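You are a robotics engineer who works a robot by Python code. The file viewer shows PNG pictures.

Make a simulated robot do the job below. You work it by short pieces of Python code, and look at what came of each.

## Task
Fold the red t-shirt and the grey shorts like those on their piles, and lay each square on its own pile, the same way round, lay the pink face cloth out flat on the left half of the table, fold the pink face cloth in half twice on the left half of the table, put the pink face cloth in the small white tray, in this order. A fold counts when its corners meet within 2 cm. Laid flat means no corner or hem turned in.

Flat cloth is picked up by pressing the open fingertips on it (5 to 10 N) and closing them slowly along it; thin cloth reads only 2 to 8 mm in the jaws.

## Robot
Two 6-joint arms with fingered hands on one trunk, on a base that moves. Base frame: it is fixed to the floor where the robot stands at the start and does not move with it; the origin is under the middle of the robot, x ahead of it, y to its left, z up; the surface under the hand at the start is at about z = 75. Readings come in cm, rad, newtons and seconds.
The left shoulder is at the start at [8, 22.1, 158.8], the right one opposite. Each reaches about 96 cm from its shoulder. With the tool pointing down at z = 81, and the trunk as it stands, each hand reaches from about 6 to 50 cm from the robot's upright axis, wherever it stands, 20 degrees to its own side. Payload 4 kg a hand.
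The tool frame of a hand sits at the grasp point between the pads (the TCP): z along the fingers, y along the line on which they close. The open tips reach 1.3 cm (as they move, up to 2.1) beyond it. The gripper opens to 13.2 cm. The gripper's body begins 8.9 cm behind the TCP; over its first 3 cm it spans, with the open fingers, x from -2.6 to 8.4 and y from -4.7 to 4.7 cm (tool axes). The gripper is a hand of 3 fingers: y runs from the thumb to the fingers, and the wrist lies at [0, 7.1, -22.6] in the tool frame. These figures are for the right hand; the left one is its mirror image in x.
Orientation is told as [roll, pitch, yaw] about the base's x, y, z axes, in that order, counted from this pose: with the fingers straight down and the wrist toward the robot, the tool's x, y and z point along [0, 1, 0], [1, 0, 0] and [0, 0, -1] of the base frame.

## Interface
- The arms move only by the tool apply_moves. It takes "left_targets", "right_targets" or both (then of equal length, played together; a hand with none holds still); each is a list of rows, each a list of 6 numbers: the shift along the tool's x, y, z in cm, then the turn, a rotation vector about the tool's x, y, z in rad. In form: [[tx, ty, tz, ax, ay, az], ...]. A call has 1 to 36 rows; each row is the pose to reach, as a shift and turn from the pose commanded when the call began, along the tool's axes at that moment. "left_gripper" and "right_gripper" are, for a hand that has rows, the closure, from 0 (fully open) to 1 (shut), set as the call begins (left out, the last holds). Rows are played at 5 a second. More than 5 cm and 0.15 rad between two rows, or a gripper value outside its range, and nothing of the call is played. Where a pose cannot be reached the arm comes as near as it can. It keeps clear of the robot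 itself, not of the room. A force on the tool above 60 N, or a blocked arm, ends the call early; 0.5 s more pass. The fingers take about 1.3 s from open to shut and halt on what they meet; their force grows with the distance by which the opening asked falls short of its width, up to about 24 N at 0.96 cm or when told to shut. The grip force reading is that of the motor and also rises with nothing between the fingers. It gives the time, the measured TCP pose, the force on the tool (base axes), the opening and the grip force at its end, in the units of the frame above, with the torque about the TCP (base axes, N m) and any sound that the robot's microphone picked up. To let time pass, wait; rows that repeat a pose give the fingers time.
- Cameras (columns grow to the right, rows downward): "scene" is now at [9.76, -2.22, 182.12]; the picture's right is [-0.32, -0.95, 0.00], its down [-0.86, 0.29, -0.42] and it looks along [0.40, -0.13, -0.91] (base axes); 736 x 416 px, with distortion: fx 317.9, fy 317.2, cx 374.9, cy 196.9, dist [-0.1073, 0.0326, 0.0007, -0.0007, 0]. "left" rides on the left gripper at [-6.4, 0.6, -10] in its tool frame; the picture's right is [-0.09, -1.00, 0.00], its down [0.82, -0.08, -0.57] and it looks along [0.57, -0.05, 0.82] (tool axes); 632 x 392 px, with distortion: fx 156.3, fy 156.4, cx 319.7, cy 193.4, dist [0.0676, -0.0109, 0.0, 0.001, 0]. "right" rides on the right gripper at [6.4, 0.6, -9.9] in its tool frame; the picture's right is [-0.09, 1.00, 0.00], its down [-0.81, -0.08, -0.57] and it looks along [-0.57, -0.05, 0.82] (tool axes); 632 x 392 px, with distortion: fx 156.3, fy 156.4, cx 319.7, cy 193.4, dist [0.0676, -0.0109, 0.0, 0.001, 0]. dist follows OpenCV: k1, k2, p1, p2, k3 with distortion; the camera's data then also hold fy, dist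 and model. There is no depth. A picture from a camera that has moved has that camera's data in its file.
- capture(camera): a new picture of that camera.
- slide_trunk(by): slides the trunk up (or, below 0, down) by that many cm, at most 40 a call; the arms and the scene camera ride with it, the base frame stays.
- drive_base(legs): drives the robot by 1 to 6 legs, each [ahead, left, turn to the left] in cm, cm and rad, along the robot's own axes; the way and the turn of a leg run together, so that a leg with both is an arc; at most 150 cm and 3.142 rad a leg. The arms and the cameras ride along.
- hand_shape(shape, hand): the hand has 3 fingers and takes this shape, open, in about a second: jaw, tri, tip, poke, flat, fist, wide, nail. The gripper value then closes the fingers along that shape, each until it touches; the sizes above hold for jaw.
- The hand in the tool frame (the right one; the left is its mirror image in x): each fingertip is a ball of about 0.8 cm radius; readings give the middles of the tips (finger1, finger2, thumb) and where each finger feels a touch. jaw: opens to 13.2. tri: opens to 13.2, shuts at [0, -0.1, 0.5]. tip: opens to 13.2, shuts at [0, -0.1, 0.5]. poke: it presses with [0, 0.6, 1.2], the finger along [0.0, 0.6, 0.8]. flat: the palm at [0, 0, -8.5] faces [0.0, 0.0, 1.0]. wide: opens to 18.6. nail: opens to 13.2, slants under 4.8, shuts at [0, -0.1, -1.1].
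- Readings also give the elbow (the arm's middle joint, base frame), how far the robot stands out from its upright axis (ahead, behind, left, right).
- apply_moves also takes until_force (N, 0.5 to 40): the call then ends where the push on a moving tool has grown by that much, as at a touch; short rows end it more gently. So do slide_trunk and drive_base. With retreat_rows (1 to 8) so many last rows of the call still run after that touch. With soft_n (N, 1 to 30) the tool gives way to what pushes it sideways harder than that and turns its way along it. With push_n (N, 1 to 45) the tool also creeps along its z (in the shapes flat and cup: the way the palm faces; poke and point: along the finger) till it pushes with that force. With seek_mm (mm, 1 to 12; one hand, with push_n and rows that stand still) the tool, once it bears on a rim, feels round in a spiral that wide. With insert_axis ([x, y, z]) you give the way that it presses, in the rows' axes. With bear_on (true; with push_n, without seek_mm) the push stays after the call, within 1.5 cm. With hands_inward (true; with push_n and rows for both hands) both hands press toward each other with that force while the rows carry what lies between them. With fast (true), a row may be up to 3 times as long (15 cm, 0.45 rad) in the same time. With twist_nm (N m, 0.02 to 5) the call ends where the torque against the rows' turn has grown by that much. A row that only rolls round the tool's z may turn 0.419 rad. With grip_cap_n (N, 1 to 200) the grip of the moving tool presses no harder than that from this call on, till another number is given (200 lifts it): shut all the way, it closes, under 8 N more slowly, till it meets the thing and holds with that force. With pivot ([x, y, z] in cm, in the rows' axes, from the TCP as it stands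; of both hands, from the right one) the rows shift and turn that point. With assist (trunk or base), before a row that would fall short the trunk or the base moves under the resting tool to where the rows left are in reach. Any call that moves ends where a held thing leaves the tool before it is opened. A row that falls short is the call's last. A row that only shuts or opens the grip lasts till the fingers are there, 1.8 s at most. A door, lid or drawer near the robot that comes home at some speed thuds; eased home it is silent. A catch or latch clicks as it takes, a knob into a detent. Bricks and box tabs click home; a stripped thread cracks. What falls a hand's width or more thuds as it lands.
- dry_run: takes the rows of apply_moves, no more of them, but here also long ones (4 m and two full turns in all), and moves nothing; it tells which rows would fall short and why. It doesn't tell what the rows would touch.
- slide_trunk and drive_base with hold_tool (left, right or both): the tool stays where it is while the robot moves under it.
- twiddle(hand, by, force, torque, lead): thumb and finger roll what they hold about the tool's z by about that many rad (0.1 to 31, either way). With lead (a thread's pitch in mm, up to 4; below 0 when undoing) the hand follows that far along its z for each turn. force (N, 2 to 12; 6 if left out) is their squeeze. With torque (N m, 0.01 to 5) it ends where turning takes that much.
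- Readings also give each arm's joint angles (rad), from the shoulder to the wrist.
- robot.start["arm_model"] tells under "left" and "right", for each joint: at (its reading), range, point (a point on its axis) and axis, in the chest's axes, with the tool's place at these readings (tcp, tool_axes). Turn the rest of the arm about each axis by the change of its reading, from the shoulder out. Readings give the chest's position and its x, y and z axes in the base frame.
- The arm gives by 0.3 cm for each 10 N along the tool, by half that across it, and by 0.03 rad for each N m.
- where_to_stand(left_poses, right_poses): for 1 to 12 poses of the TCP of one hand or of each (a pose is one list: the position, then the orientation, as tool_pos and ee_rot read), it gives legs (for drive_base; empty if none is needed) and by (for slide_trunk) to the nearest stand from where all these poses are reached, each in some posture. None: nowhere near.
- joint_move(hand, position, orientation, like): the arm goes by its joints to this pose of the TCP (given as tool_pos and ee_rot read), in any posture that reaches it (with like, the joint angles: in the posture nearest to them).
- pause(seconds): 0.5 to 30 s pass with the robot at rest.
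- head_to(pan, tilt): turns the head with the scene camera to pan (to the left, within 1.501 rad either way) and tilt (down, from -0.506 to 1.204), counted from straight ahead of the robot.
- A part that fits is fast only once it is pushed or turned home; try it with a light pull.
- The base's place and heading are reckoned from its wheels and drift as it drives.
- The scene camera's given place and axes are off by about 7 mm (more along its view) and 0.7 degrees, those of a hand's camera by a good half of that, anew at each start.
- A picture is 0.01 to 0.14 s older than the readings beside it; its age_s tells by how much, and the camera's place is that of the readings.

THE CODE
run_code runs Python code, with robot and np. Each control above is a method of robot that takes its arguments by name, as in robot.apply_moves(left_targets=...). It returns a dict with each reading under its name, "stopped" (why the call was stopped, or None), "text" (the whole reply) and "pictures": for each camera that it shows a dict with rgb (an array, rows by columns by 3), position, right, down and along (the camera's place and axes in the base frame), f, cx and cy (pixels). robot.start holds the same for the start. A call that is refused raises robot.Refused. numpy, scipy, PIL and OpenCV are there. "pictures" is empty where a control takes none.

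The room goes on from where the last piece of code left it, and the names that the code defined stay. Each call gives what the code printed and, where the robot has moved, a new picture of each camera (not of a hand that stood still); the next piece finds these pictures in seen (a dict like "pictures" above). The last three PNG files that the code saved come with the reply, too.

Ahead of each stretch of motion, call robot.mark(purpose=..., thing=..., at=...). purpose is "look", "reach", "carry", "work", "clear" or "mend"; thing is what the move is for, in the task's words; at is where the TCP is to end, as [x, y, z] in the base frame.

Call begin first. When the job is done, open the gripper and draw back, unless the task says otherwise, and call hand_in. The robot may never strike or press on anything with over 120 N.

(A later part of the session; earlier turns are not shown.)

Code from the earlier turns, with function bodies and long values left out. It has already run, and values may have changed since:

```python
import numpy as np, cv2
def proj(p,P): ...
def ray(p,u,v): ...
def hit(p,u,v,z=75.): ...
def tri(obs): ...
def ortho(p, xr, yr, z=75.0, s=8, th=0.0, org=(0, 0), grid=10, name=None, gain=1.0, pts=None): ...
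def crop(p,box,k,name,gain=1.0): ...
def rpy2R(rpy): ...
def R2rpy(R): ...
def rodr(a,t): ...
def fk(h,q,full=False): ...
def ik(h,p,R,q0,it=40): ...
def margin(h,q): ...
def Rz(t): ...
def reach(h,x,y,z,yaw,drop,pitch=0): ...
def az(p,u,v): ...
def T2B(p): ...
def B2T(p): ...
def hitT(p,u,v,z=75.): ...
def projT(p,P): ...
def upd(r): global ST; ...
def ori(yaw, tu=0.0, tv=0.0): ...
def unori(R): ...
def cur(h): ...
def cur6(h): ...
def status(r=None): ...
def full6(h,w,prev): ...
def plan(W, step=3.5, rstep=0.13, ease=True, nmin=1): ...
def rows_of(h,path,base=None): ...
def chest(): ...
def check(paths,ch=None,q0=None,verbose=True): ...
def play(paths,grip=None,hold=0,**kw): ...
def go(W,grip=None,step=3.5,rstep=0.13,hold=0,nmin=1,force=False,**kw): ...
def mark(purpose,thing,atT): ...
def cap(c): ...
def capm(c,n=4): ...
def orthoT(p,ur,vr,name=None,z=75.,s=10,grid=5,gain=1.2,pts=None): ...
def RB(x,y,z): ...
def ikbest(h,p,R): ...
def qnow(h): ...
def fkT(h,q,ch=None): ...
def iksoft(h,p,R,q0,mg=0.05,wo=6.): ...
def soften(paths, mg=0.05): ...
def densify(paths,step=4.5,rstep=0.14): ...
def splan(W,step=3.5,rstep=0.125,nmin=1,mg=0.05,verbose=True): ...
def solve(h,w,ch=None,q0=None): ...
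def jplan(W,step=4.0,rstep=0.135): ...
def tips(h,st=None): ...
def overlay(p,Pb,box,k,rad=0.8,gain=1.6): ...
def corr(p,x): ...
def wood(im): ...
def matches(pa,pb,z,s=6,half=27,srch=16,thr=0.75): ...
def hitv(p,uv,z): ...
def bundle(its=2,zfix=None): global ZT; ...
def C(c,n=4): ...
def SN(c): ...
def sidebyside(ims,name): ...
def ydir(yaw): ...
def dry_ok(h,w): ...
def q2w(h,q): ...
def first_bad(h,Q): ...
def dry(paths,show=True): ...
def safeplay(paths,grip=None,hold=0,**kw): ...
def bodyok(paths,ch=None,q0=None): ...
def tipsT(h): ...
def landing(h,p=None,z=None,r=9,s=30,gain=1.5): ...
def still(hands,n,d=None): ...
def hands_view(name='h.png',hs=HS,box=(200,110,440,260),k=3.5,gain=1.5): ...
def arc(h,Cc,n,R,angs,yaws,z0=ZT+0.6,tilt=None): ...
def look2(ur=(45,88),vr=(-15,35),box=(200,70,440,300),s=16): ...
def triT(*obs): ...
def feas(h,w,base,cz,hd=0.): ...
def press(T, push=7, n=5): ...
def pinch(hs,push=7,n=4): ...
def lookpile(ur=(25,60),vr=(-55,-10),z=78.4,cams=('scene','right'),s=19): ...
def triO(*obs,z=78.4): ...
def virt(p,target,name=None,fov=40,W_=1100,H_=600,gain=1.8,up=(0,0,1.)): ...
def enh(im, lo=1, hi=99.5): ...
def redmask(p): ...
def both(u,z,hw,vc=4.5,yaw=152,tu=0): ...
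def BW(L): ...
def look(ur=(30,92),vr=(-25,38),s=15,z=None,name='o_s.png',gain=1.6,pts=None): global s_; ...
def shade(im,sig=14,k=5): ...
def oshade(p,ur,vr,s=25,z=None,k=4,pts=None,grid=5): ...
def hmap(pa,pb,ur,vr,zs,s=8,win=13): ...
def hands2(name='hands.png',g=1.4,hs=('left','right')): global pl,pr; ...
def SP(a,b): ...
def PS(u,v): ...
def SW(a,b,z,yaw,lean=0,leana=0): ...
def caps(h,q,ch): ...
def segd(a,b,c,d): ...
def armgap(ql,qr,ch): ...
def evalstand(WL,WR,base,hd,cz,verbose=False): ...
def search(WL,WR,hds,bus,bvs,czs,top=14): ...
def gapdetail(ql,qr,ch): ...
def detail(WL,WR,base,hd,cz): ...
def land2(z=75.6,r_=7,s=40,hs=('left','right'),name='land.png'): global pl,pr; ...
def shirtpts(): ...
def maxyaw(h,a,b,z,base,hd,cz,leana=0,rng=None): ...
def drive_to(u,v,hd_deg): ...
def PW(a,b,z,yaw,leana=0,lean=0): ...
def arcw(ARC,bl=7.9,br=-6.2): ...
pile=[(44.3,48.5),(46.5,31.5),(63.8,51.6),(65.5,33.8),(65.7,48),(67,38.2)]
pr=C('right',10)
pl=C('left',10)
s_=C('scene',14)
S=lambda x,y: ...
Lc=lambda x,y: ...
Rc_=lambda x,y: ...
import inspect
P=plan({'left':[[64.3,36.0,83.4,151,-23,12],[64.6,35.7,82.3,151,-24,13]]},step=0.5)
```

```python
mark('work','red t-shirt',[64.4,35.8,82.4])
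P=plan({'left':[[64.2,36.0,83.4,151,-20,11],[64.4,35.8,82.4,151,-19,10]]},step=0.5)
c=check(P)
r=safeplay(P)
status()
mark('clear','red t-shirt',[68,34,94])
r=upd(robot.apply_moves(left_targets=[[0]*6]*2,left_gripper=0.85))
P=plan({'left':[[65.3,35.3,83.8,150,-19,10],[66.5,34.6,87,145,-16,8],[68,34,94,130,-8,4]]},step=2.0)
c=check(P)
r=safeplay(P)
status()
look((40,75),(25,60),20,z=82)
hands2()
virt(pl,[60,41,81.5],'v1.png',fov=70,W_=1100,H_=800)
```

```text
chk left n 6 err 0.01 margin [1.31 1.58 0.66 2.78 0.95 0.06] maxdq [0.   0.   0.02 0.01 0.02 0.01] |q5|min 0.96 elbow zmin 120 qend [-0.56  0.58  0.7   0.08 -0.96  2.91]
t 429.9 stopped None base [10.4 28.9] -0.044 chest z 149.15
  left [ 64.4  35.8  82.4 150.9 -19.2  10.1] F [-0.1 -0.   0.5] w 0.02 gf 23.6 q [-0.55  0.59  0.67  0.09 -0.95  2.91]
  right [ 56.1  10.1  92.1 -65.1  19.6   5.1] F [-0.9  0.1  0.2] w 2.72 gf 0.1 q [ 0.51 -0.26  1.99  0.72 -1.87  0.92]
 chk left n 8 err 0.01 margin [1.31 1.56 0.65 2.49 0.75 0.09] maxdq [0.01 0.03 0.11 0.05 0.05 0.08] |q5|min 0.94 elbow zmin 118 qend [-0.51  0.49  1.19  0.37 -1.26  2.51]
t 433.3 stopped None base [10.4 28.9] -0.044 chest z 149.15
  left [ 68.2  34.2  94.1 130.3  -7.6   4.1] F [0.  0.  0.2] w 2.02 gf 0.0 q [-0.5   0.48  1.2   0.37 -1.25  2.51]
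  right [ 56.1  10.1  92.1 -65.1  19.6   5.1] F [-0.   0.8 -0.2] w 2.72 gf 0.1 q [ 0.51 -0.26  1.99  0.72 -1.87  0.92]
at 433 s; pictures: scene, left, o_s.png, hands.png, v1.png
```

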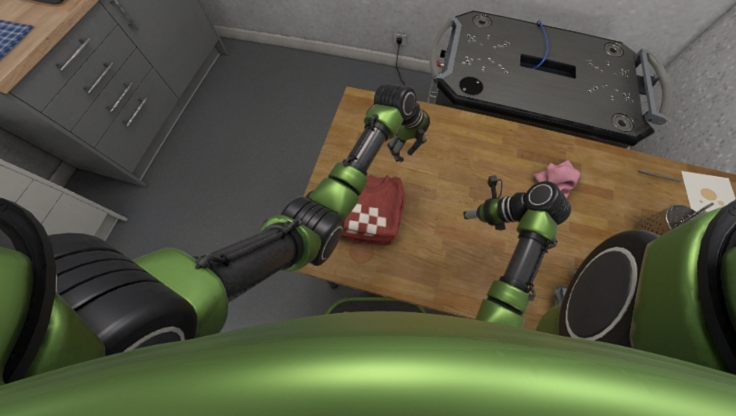

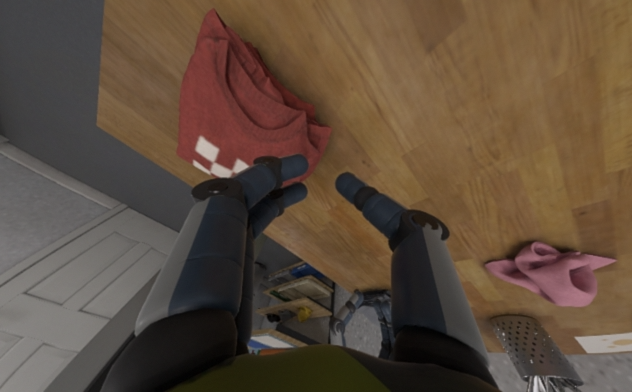

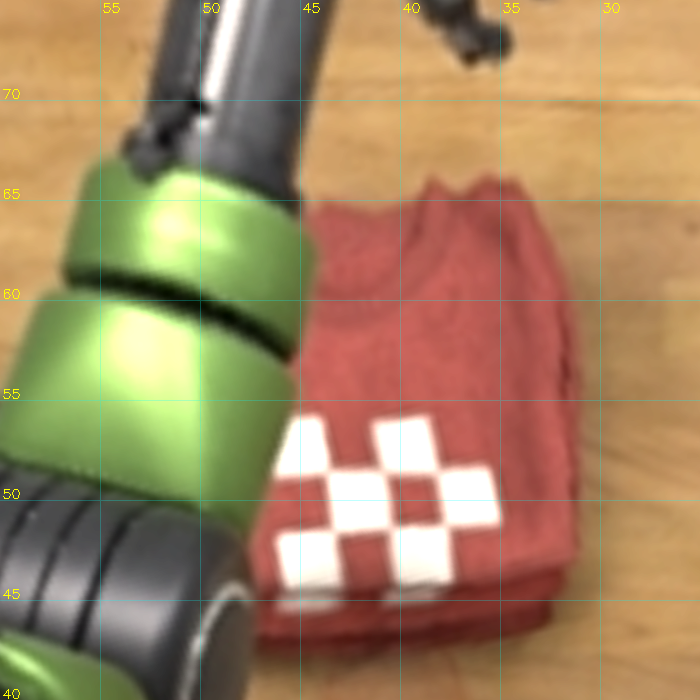

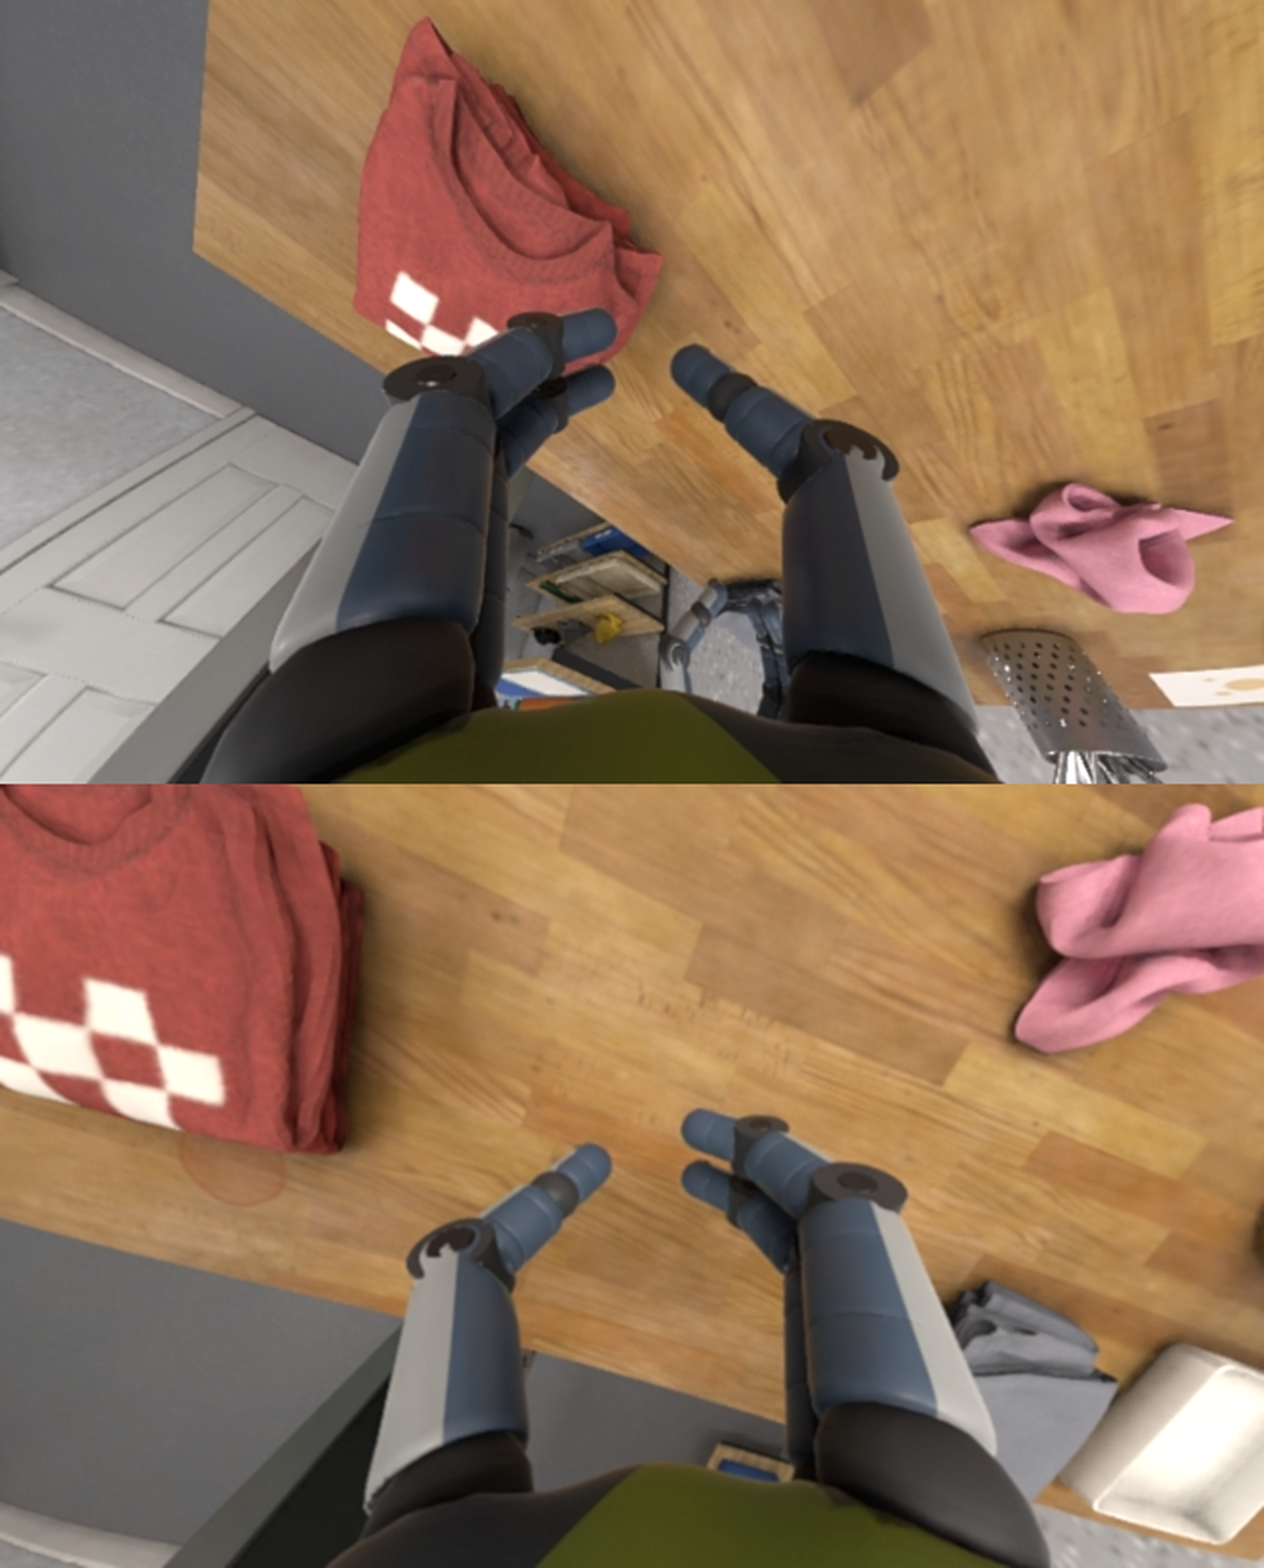

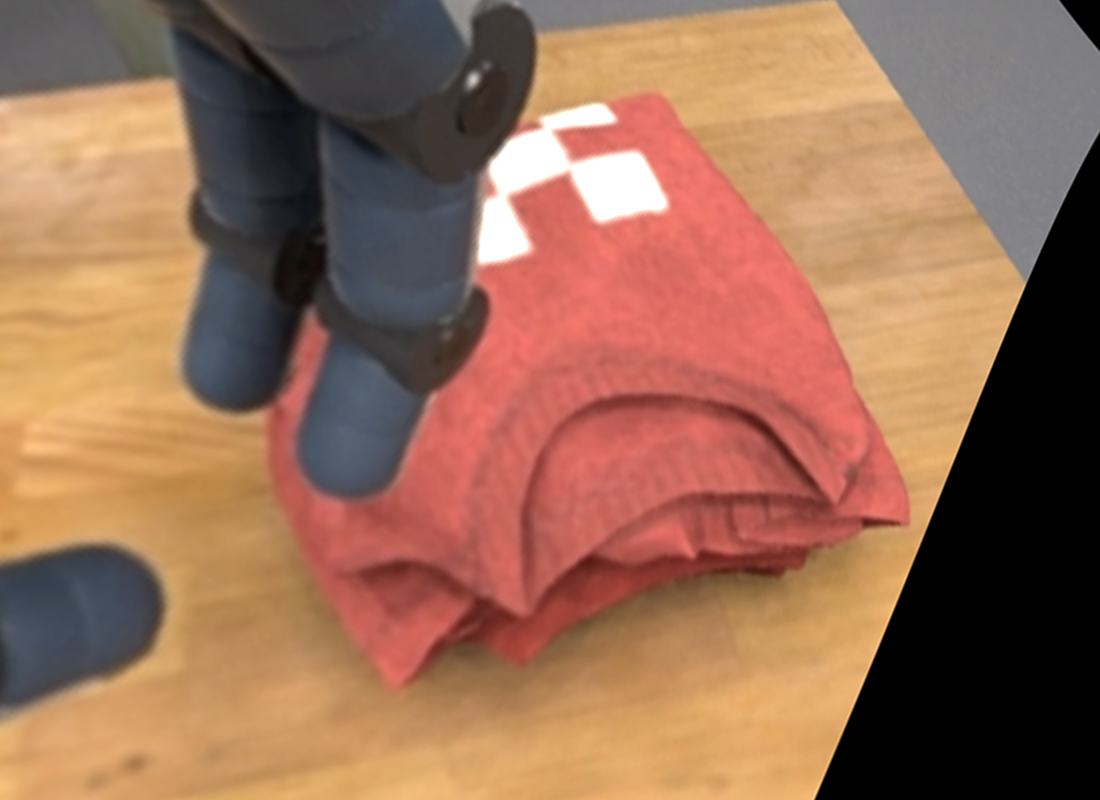

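```python
ims=[orthoT(p,(42,72),(28,56),z=82,s=26,grid=2,gain=1.7,pts=pile) for p in [pl,pr]]
sidebyside(ims,'sbs.png')
a=virt(pl,[81,-19,77],'v1.png',fov=28,W_=1000,H_=500)
b=virt(pr,[79,-19,77],'v2.png',fov=40,W_=1000,H_=600)
```

```text
at 433 s; pictures: sbs.png, v1.png, v2.png
```

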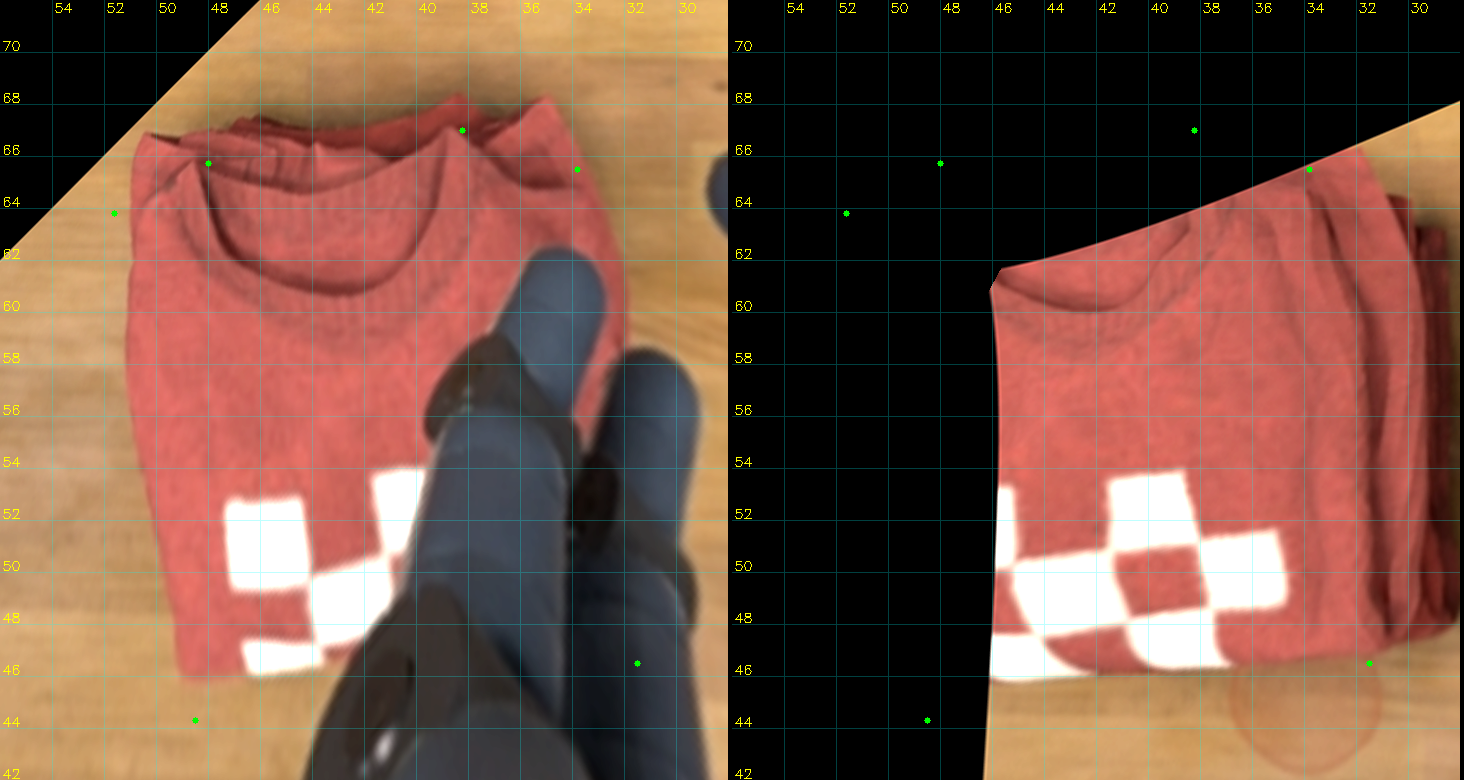

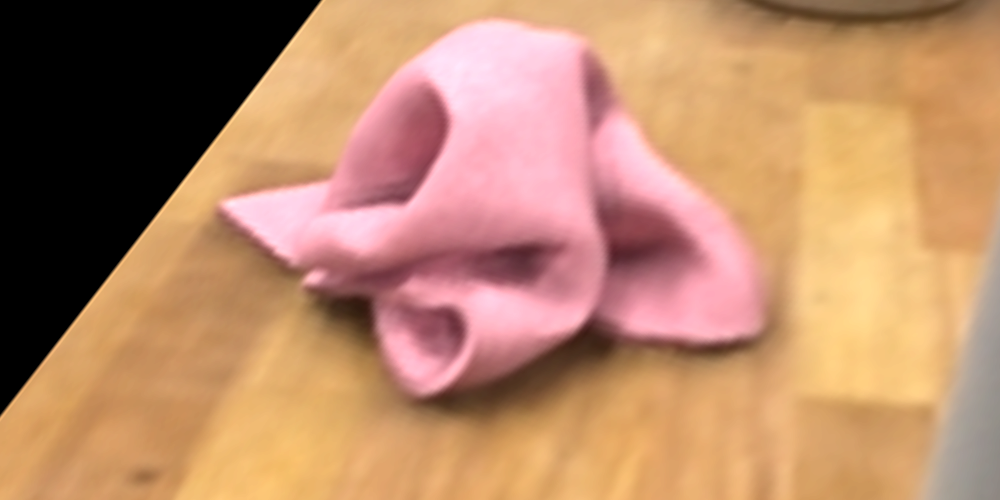

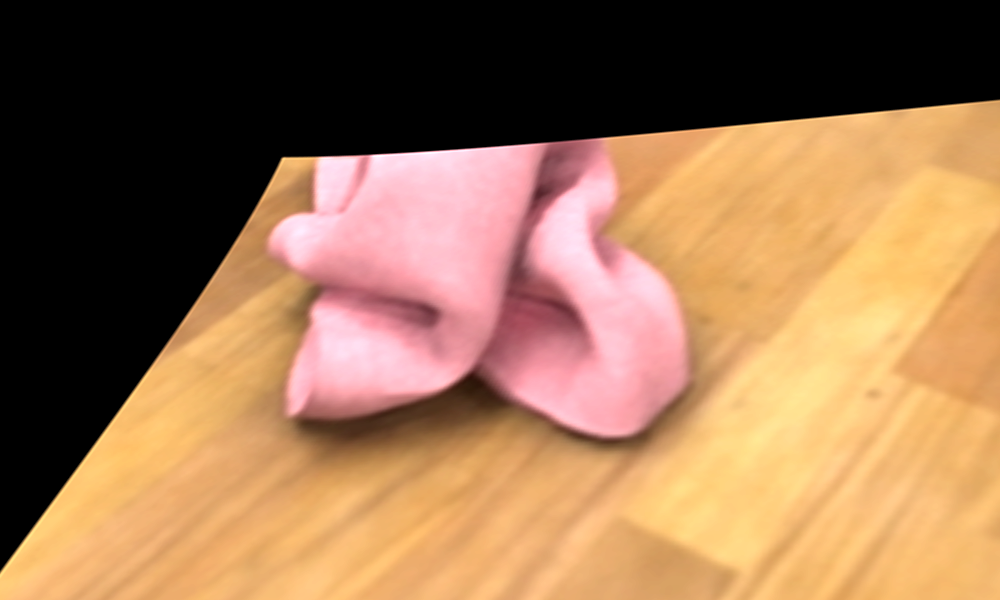

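```python
look((65,100),(-35,0),22,z=75.6)
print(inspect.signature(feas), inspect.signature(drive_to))
for bz in [149,144,140,136]:
    for p6 in [[90,-21,76.6,0,0,0],[90,-21,76.6,0,12,0],[90,-21,76.6,0,20,0],[90,-21,76.6,-40,15,-8]]:
        print(bz,p6,feas('right',p6,(18,5),bz,0.0))
r=robot.capture(camera='scene'); print(r['text'][:1500])
```

```text
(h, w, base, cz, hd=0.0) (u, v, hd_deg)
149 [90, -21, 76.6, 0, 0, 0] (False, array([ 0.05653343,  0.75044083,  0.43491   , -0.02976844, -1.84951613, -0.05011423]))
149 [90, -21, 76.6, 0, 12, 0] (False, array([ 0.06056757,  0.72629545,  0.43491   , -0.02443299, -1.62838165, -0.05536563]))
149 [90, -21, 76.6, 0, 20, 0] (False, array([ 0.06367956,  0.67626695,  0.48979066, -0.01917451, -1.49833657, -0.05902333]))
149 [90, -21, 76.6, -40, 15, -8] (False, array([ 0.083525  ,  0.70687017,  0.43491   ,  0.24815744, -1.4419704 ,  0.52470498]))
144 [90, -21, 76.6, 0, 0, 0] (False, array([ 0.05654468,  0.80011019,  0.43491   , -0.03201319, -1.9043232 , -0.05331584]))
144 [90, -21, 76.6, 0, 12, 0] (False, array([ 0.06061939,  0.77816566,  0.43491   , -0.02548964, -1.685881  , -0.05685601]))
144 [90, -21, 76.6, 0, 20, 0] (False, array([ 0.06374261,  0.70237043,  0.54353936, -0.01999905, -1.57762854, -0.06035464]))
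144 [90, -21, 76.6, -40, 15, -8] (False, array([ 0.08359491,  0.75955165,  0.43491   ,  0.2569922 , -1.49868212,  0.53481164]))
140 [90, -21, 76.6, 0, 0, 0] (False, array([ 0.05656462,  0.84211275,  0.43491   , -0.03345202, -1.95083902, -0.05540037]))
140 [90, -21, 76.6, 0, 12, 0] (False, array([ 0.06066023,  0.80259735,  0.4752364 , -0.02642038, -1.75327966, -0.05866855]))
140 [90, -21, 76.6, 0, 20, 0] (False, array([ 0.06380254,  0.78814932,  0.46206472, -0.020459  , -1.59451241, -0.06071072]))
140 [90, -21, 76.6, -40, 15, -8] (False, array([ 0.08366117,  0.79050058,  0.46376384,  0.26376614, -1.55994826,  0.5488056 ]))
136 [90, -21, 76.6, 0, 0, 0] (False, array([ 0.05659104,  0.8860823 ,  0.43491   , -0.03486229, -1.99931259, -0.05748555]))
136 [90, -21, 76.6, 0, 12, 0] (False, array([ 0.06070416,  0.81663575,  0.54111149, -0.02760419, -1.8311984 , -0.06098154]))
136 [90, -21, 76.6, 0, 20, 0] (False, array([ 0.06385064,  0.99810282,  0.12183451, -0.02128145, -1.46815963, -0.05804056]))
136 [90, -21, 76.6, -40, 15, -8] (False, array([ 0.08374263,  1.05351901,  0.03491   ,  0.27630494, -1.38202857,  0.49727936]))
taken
at 433 s; pictures: o_s.png
```

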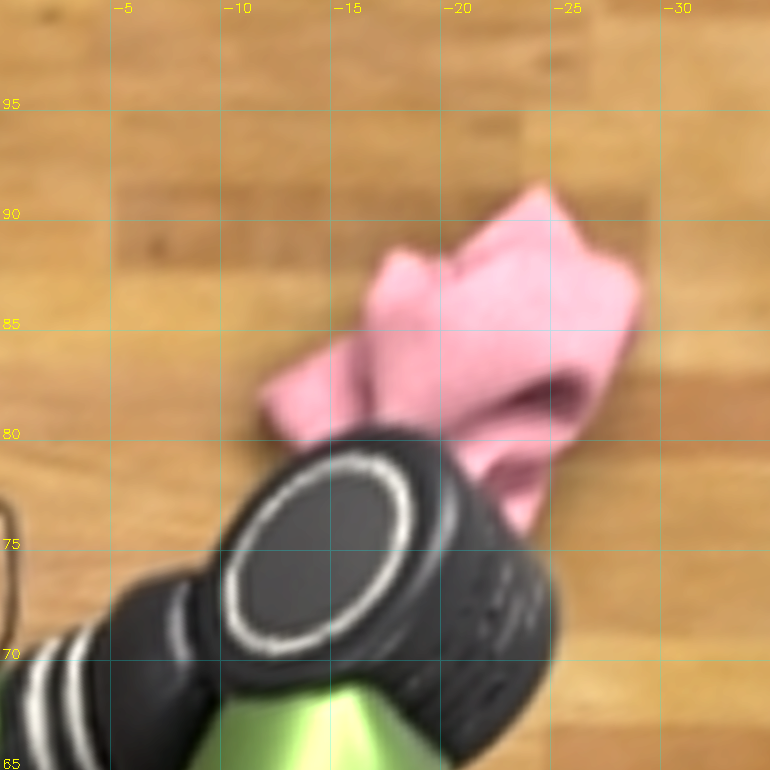

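```python
for base in [(19,4),(19,-2)]:
  for bz in [144,140]:
    for yaw in [-150,-120,-90,-60,60,90,120,150]:
        out=[]
        for tu in [0,10,20]:
            ok,q=feas('right',[89.5,-24,76.6,yaw,tu,0],base,bz,0.0)
            out.append((ok,np.round(q[[1,2,4,5]],2).tolist()) if ok else False)
        print(base,bz,yaw,out)
print(r.keys())
r=robot.pause(seconds=0.5) if False else None
```

```text
(19, 4) 144 -150 [False, (np.True_, [0.56, 0.62, -0.62, 1.83]), (np.True_, [0.44, 0.76, -0.55, 1.58])]
(19, 4) 144 -120 [False, False, (np.True_, [0.57, 0.57, -0.88, 1.14])]
(19, 4) 144 -90 [False, False, False]
(19, 4) 144 -60 [False, False, False]
(19, 4) 144 60 [False, False, False]
(19, 4) 144 90 [False, False, False]
(19, 4) 144 120 [False, False, False]
(19, 4) 144 150 [False, False, False]
(19, 4) 140 -150 [(np.True_, [0.64, 0.66, -0.82, 2.15]), (np.True_, [0.48, 0.88, -0.75, 2.04]), (np.True_, [0.38, 0.99, -0.64, 1.82])]
(19, 4) 140 -120 [False, (np.True_, [0.62, 0.67, -1.05, 1.48]), (np.True_, [0.48, 0.86, -0.99, 1.35])]
(19, 4) 140 -90 [False, False, (np.True_, [0.62, 0.65, -1.25, 0.95])]
(19, 4) 140 -60 [False, False, False]
(19, 4) 140 60 [False, False, (np.True_, [0.7, 0.54, -1.34, -0.77])]
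(19, 4) 140 90 [False, False, False]
(19, 4) 140 120 [False, False, False]
(19, 4) 140 150 [False, False, False]
(19, -2) 144 -150 [(np.True_, [0.78, 0.25, -0.55, 2.01]), (np.True_, [0.52, 0.69, -0.56, 2.0]), (np.True_, [0.41, 0.82, -0.47, 1.73])]
(19, -2) 144 -120 [False, (np.True_, [0.71, 0.37, -0.84, 1.35]), (np.True_, [0.51, 0.67, -0.81, 1.27])]
(19, -2) 144 -90 [False, False, (np.True_, [0.72, 0.33, -1.04, 0.84])]
(19, -2) 144 -60 [False, False, False]
(19, -2) 144 60 [False, False, False]
(19, -2) 144 90 [False, False, False]
(19, -2) 144 120 [False, False, False]
(19, -2) 144 150 [False, False, False]
(19, -2) 140 -150 [(np.True_, [0.6, 0.73, -0.79, 2.29]), (np.True_, [0.45, 0.93, -0.7, 2.19]), (np.True_, [0.35, 1.03, -0.56, 1.98])]
(19, -2) 140 -120 [(np.True_, [0.82, 0.32, -0.98, 1.59]), (np.True_, [0.57, 0.76, -1.0, 1.59]), (np.True_, [0.44, 0.93, -0.92, 1.46])]
(19, -2) 140 -90 [False, (np.True_, [0.8, 0.33, -1.2, 1.07]), (np.True_, [0.56, 0.75, -1.21, 1.06])]
(19, -2) 140 -60 [False, False, (np.True_, [0.73, 0.49, -1.38, 0.67])]
(19, -2) 140 60 [False, False, (np.True_, [0.72, 0.5, -1.38, -0.67])]
(19, -2) 140 90 [False, False, (np.True_, [0.56, 0.75, -1.21, -1.06])]
(19, -2) 140 120 [False, False, False]
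(19, -2) 140 150 [False, False, False]
dict_keys(['stopped', 'text', 'taken', 'pictures'])
at 433 s; pictures: none, as the robot has not moved
```

```python
mark('reach','pink face cloth',[88,-23,77])
drive_to(18.5,3,0)
status()
look((62,100),(-38,0),22,z=75.6)
hands2()
```

```text
leg [  4.243 -26.531  -0.244]
t 435.9 stopped None base [17.9  2.9] -0.289 chest z 149.06
  left [ 75.   -6.3  94.1 116.1  -6.5   5.9] F [ 0.2  0.2 -0.6] w 2.02 gf 0.1 q [-0.5   0.48  1.19  0.37 -1.25  2.51]
  right [ 57.4 -26.5  92.1 -79.5  20.4   0.1] F [-0.1 -0.  -0.7] w 2.72 gf 0.0 q [ 0.51 -0.26  1.99  0.72 -1.87  0.92]
at 436 s; pictures: scene, right, left, o_s.png, hands.png
```

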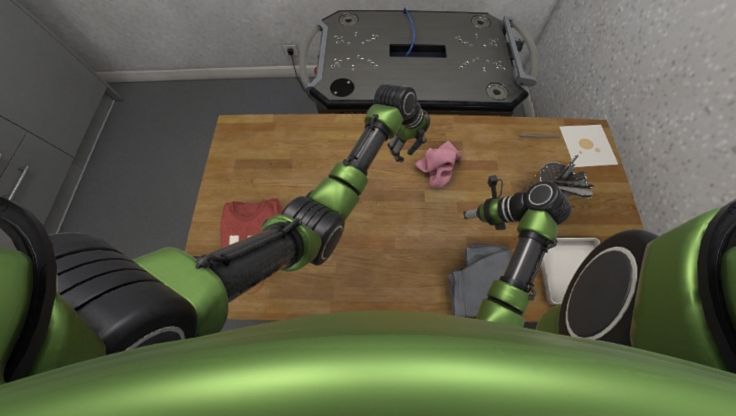

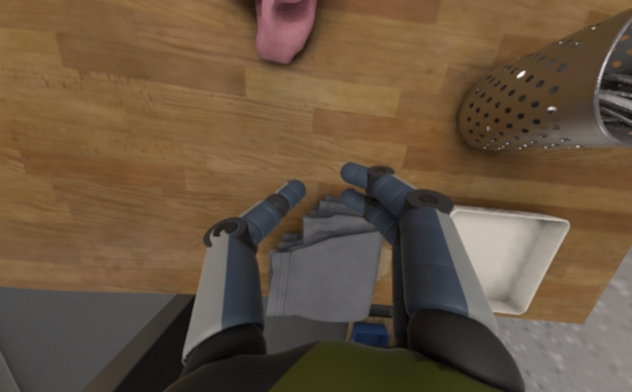

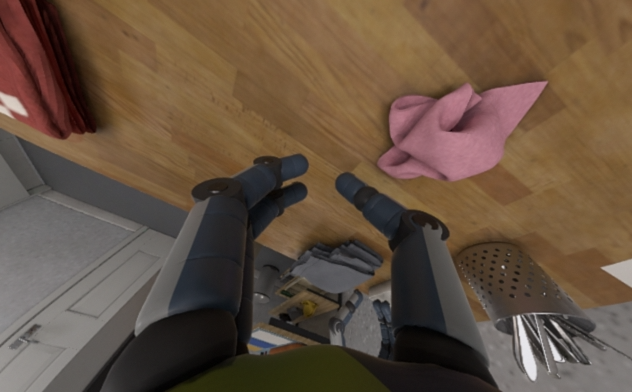

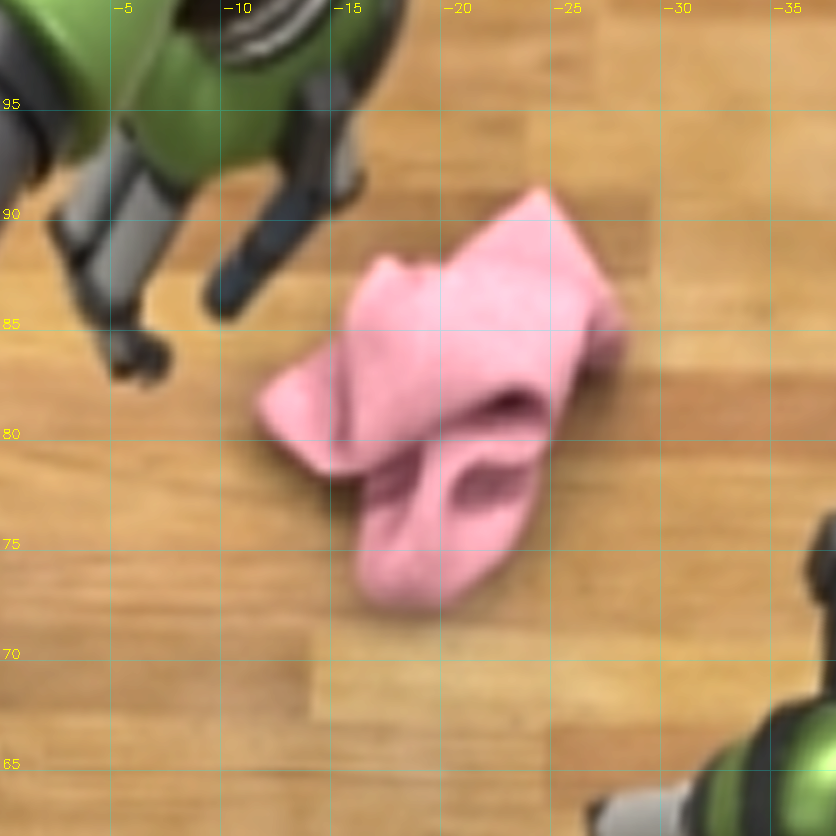

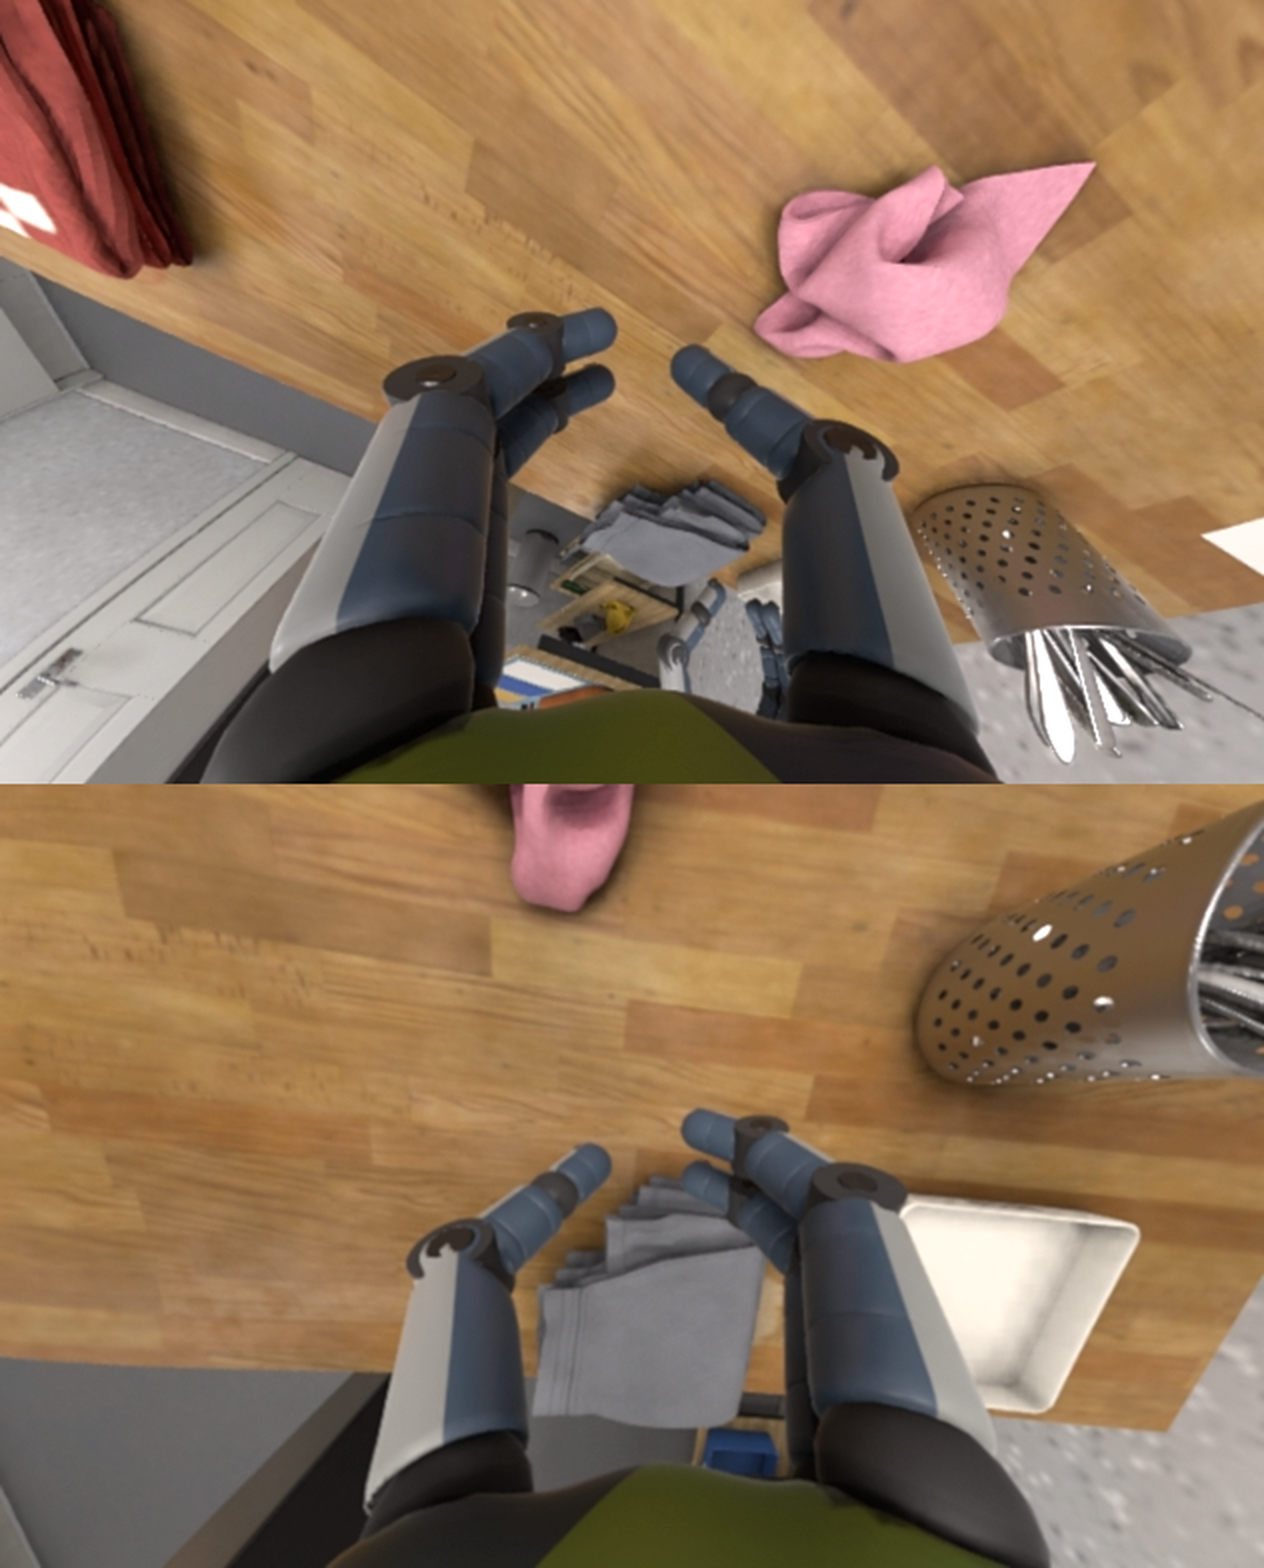

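```python
virt(pl,[83,-20,77],'v1.png',fov=50,W_=1100,H_=900)
ims=[orthoT(p,(70,95),(-31,-8),z=75.5,s=36,grid=2,gain=1.3) for p in [s_,pl]]
sidebyside(ims,'sbs.png')
pl_a=pl
```

```text
at 436 s; pictures: v1.png, sbs.png
```

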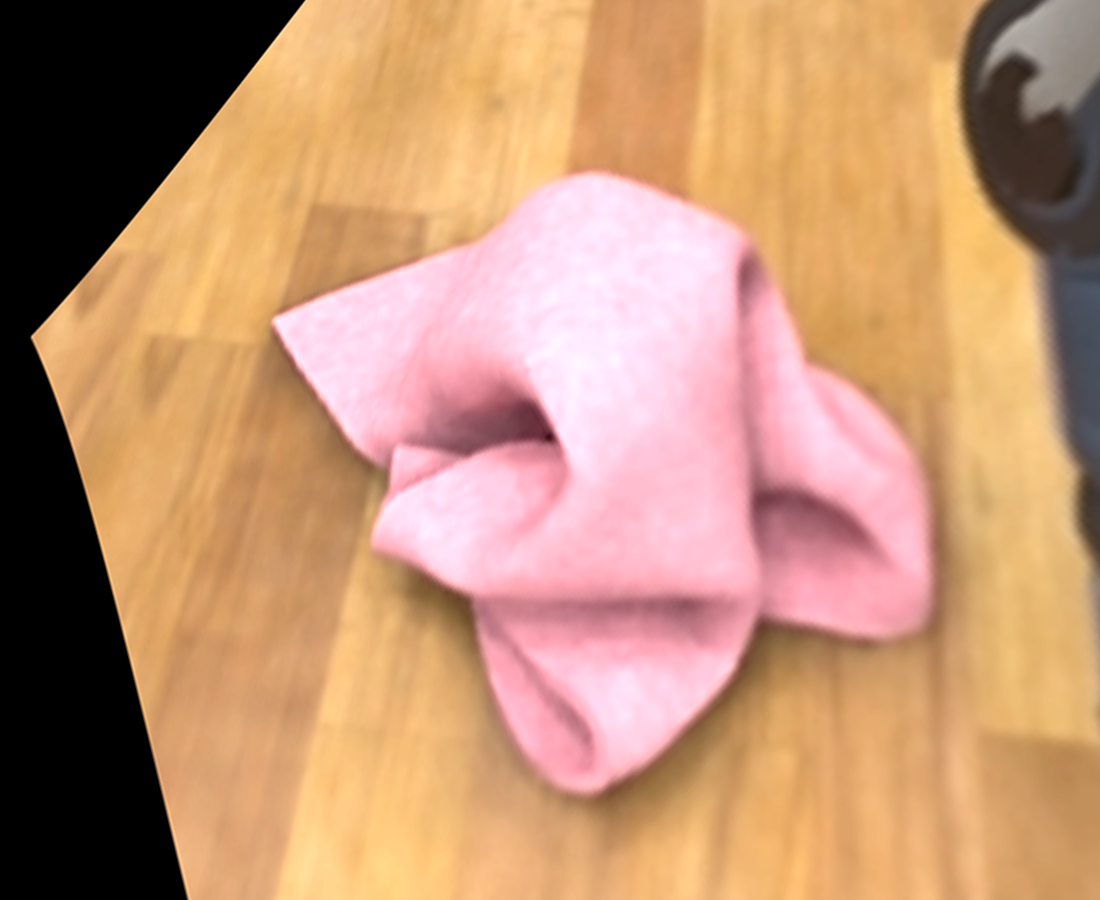

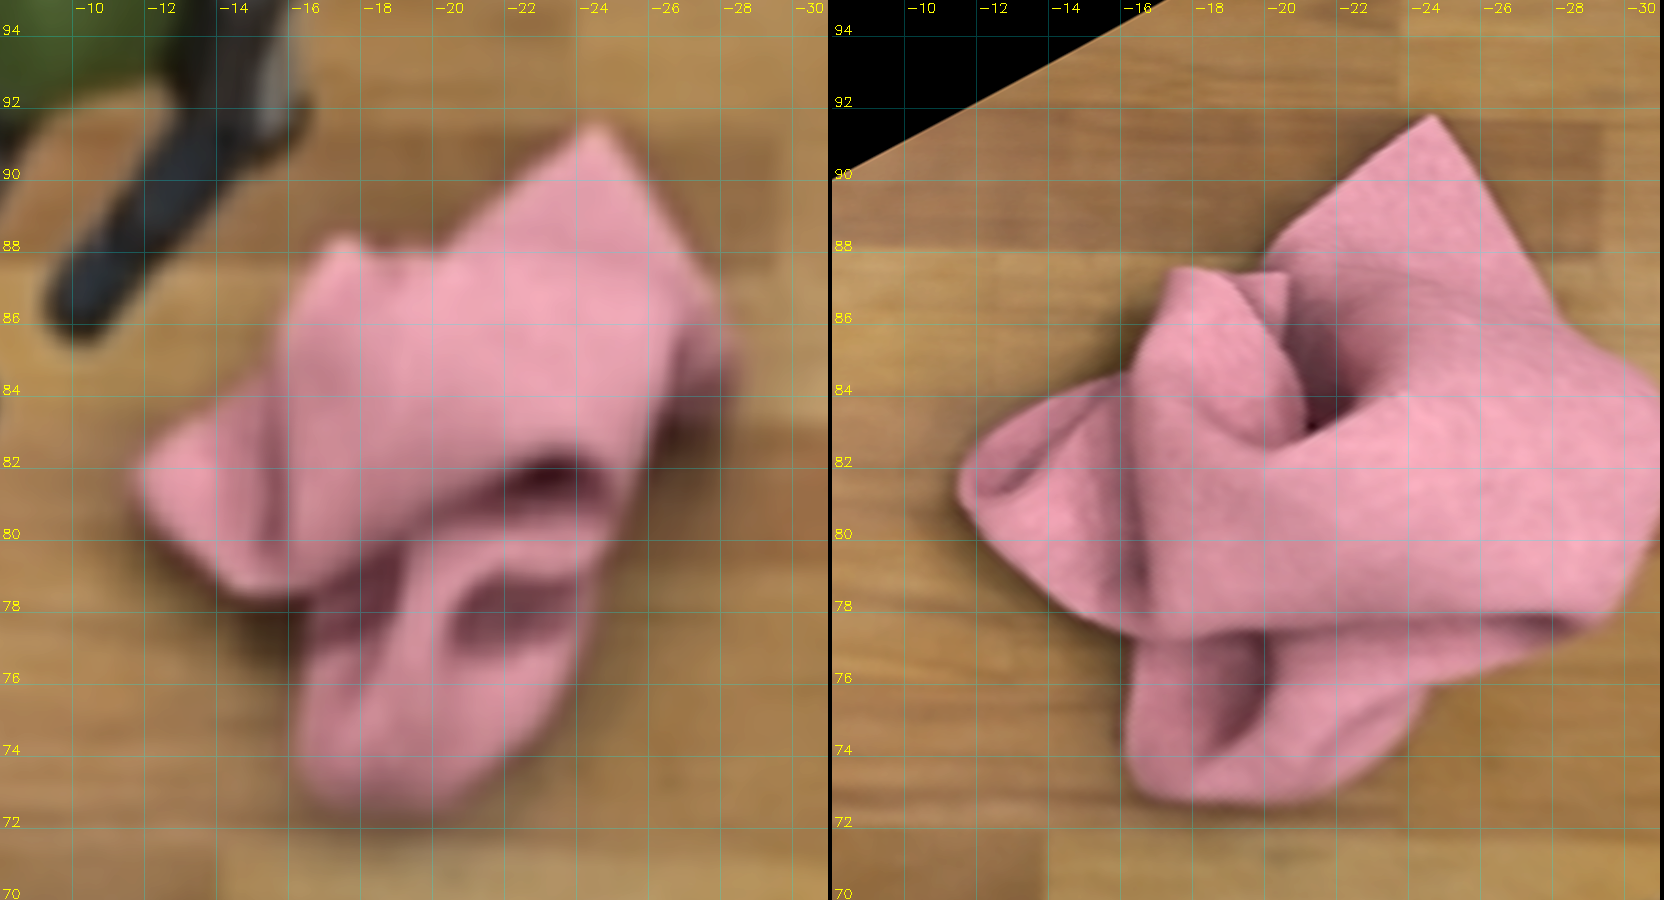

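```python
status()
for yaw in [-170,-180,-188]:
    for tu in [5,10,15]:
        for bz in [142,140,138]:
            ok,q=feas('right',[90.8,-24.4,76.5,yaw,tu,0],(17.9,2.9),bz,0.0)
            print(yaw,tu,bz,ok,np.round(q,2))
P=plan({'right':[[72,-25,96,-125,18,0],[88,-24.5,95,-178,14,0]],'left':[[68,6,100,65,15,0],[58,20,104,10,32,0]]},step=4.0)
c=check(P); print(bodyok(P))
```

```text
t 435.9 stopped None base [17.9  2.9] -0.289 chest z 149.06
  left [ 75.   -6.3  94.1 116.1  -6.5   5.9] F [ 0.2  0.2 -0.6] w 2.02 gf 0.1 q [-0.5   0.48  1.19  0.37 -1.25  2.51]
  right [ 57.4 -26.5  92.1 -79.5  20.4   0.1] F [-0.1 -0.  -0.7] w 2.72 gf 0.0 q [ 0.51 -0.26  1.99  0.72 -1.87  0.92]
-170 5 142 True [ 0.12  0.67  0.51  0.45 -0.46  2.52]
-170 5 140 True [ 0.12  0.61  0.69  0.37 -0.57  2.61]
-170 5 138 True [ 0.12  0.58  0.81  0.32 -0.65  2.66]
-170 10 142 True [ 0.12  0.58  0.66  0.5  -0.43  2.46]
-170 10 140 True [ 0.12  0.53  0.79  0.42 -0.51  2.55]
-170 10 138 True [ 0.12  0.51  0.9   0.37 -0.59  2.61]
-170 15 142 True [ 0.12  0.51  0.74  0.62 -0.37  2.35]
-170 15 140 True [ 0.12  0.47  0.86  0.51 -0.45  2.47]
-170 15 138 True [ 0.12  0.45  0.96  0.44 -0.52  2.54]
-180 5 142 True [ 0.09  0.65  0.55  0.16 -0.42  2.92]
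-180 5 140 True [ 0.1   0.6   0.71  0.13 -0.53  2.96]
-180 5 138 False [ 0.1   0.56  0.83  0.12 -0.61  2.98]
-180 10 142 True [ 0.1   0.56  0.68  0.2  -0.38  2.89]
-180 10 140 True [ 0.1   0.52  0.81  0.17 -0.47  2.93]
-180 10 138 True [ 0.1   0.5   0.91  0.15 -0.55  2.95]
-180 15 142 True [ 0.1   0.5   0.75  0.28 -0.31  2.82]
-180 15 140 True [ 0.1   0.46  0.87  0.22 -0.39  2.88]
-180 15 138 True [ 0.1   0.44  0.98  0.19 -0.47  2.92]
-188 5 142 False [ 0.08  0.66  0.54 -0.08 -0.42  3.  ]
-188 5 140 False [ 0.08  0.6   0.71 -0.07 -0.53  3.  ]
-188 5 138 False [ 0.08  0.57  0.82 -0.06 -0.61  3.  ]
-188 10 142 False [ 0.08  0.57  0.68 -0.07 -0.38  3.  ]
-188 10 140 False [ 0.08  0.53  0.81 -0.06 -0.47  3.  ]
-188 10 138 False [ 0.08  0.5   0.91 -0.05 -0.55  3.  ]
-188 15 142 False [ 0.08  0.5   0.76 -0.07 -0.31  3.  ]
-188 15 140 False [ 0.08  0.47  0.88 -0.05 -0.39  3.  ]
-188 15 138 False [ 0.08  0.44  0.98 -0.05 -0.47  3.  ]
 chk right n 17 err 0.00 margin [1.37 0.91 0.57 2.04 0.15 0.07] maxdq [0.03 0.05 0.08 0.11 0.09 0.18] |q5|min 0.77 elbow zmin 111 qend [ 0.1   0.33  1.38  0.16 -0.77  2.93]
 chk left n 17 err 10.50 margin [1.37 0.93 0.17 2.23 0.   0.54] maxdq [0.03 0.06 0.11 0.09 0.08 0.18] |q5|min 1.25 elbow zmin 111 qend [-0.13 -0.23  2.4   0.17 -2.01  0.38]
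True
at 436 s; pictures: none, as the robot has not moved
```

```python
print(feas('right',[90.8,-24.4,76.5,-174,1,0],(17.9,2.9),139.5,0.0))
P=plan({'right':[[72,-25,96,-125,18,0],[89.5,-24.5,95,-174,8,0]],'left':[[69,6,98,70,24,0],[62,20,102,25,50,0]]},step=4.0)
c=check(P); print(bodyok(P))
assert max(c[h][1] for h in c)<0.1
mark('reach','pink face cloth',[90.6,-24.4,76.6])
r=safeplay(P,grip={'right':0.78,'left':0.6})
r=upd(robot.slide_trunk(by=139.5-chest()[2] if False else -9.5))
status()
land2(z=75.5,hs=('right',))
hands2(hs=('right',))
```

```text
(np.True_, array([ 0.10512976,  0.66522394,  0.62057076,  0.24315163, -0.59816093,  2.77923517]))
 chk right n 16 err 0.00 margin [1.36 0.91 0.57 2.04 0.15 0.15] maxdq [0.03 0.08 0.11 0.11 0.09 0.17] |q5|min 0.86 elbow zmin 111 qend [ 0.11  0.44  1.24  0.2  -0.86  2.86]
 chk left n 16 err 0.00 margin [1.37 0.77 0.24 2.29 0.29 0.54] maxdq [0.04 0.07 0.12 0.06 0.05 0.16] |q5|min 1.25 elbow zmin 111 qend [-0.08 -0.38  2.33  0.26 -1.69  0.46]
True
t 441.8 stopped None base [17.9  3. ] -0.289 chest z 139.58
  left [62.1 20.4 92.5 24.8 50.1 -0.1] F [ 0.6  0.1 -0.7] w 5.26 gf 0.0 q [-0.07 -0.39  2.32  0.26 -1.68  0.44]
  right [  89.4  -24.1   85.7 -173.9    8.1   -0.1] F [-0.5  0.7 -0.6] w 2.91 gf 0.0 q [ 0.1   0.43  1.25  0.19 -0.86  2.86]
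at 442 s; pictures: scene, right, left, land.png, hands.png
```

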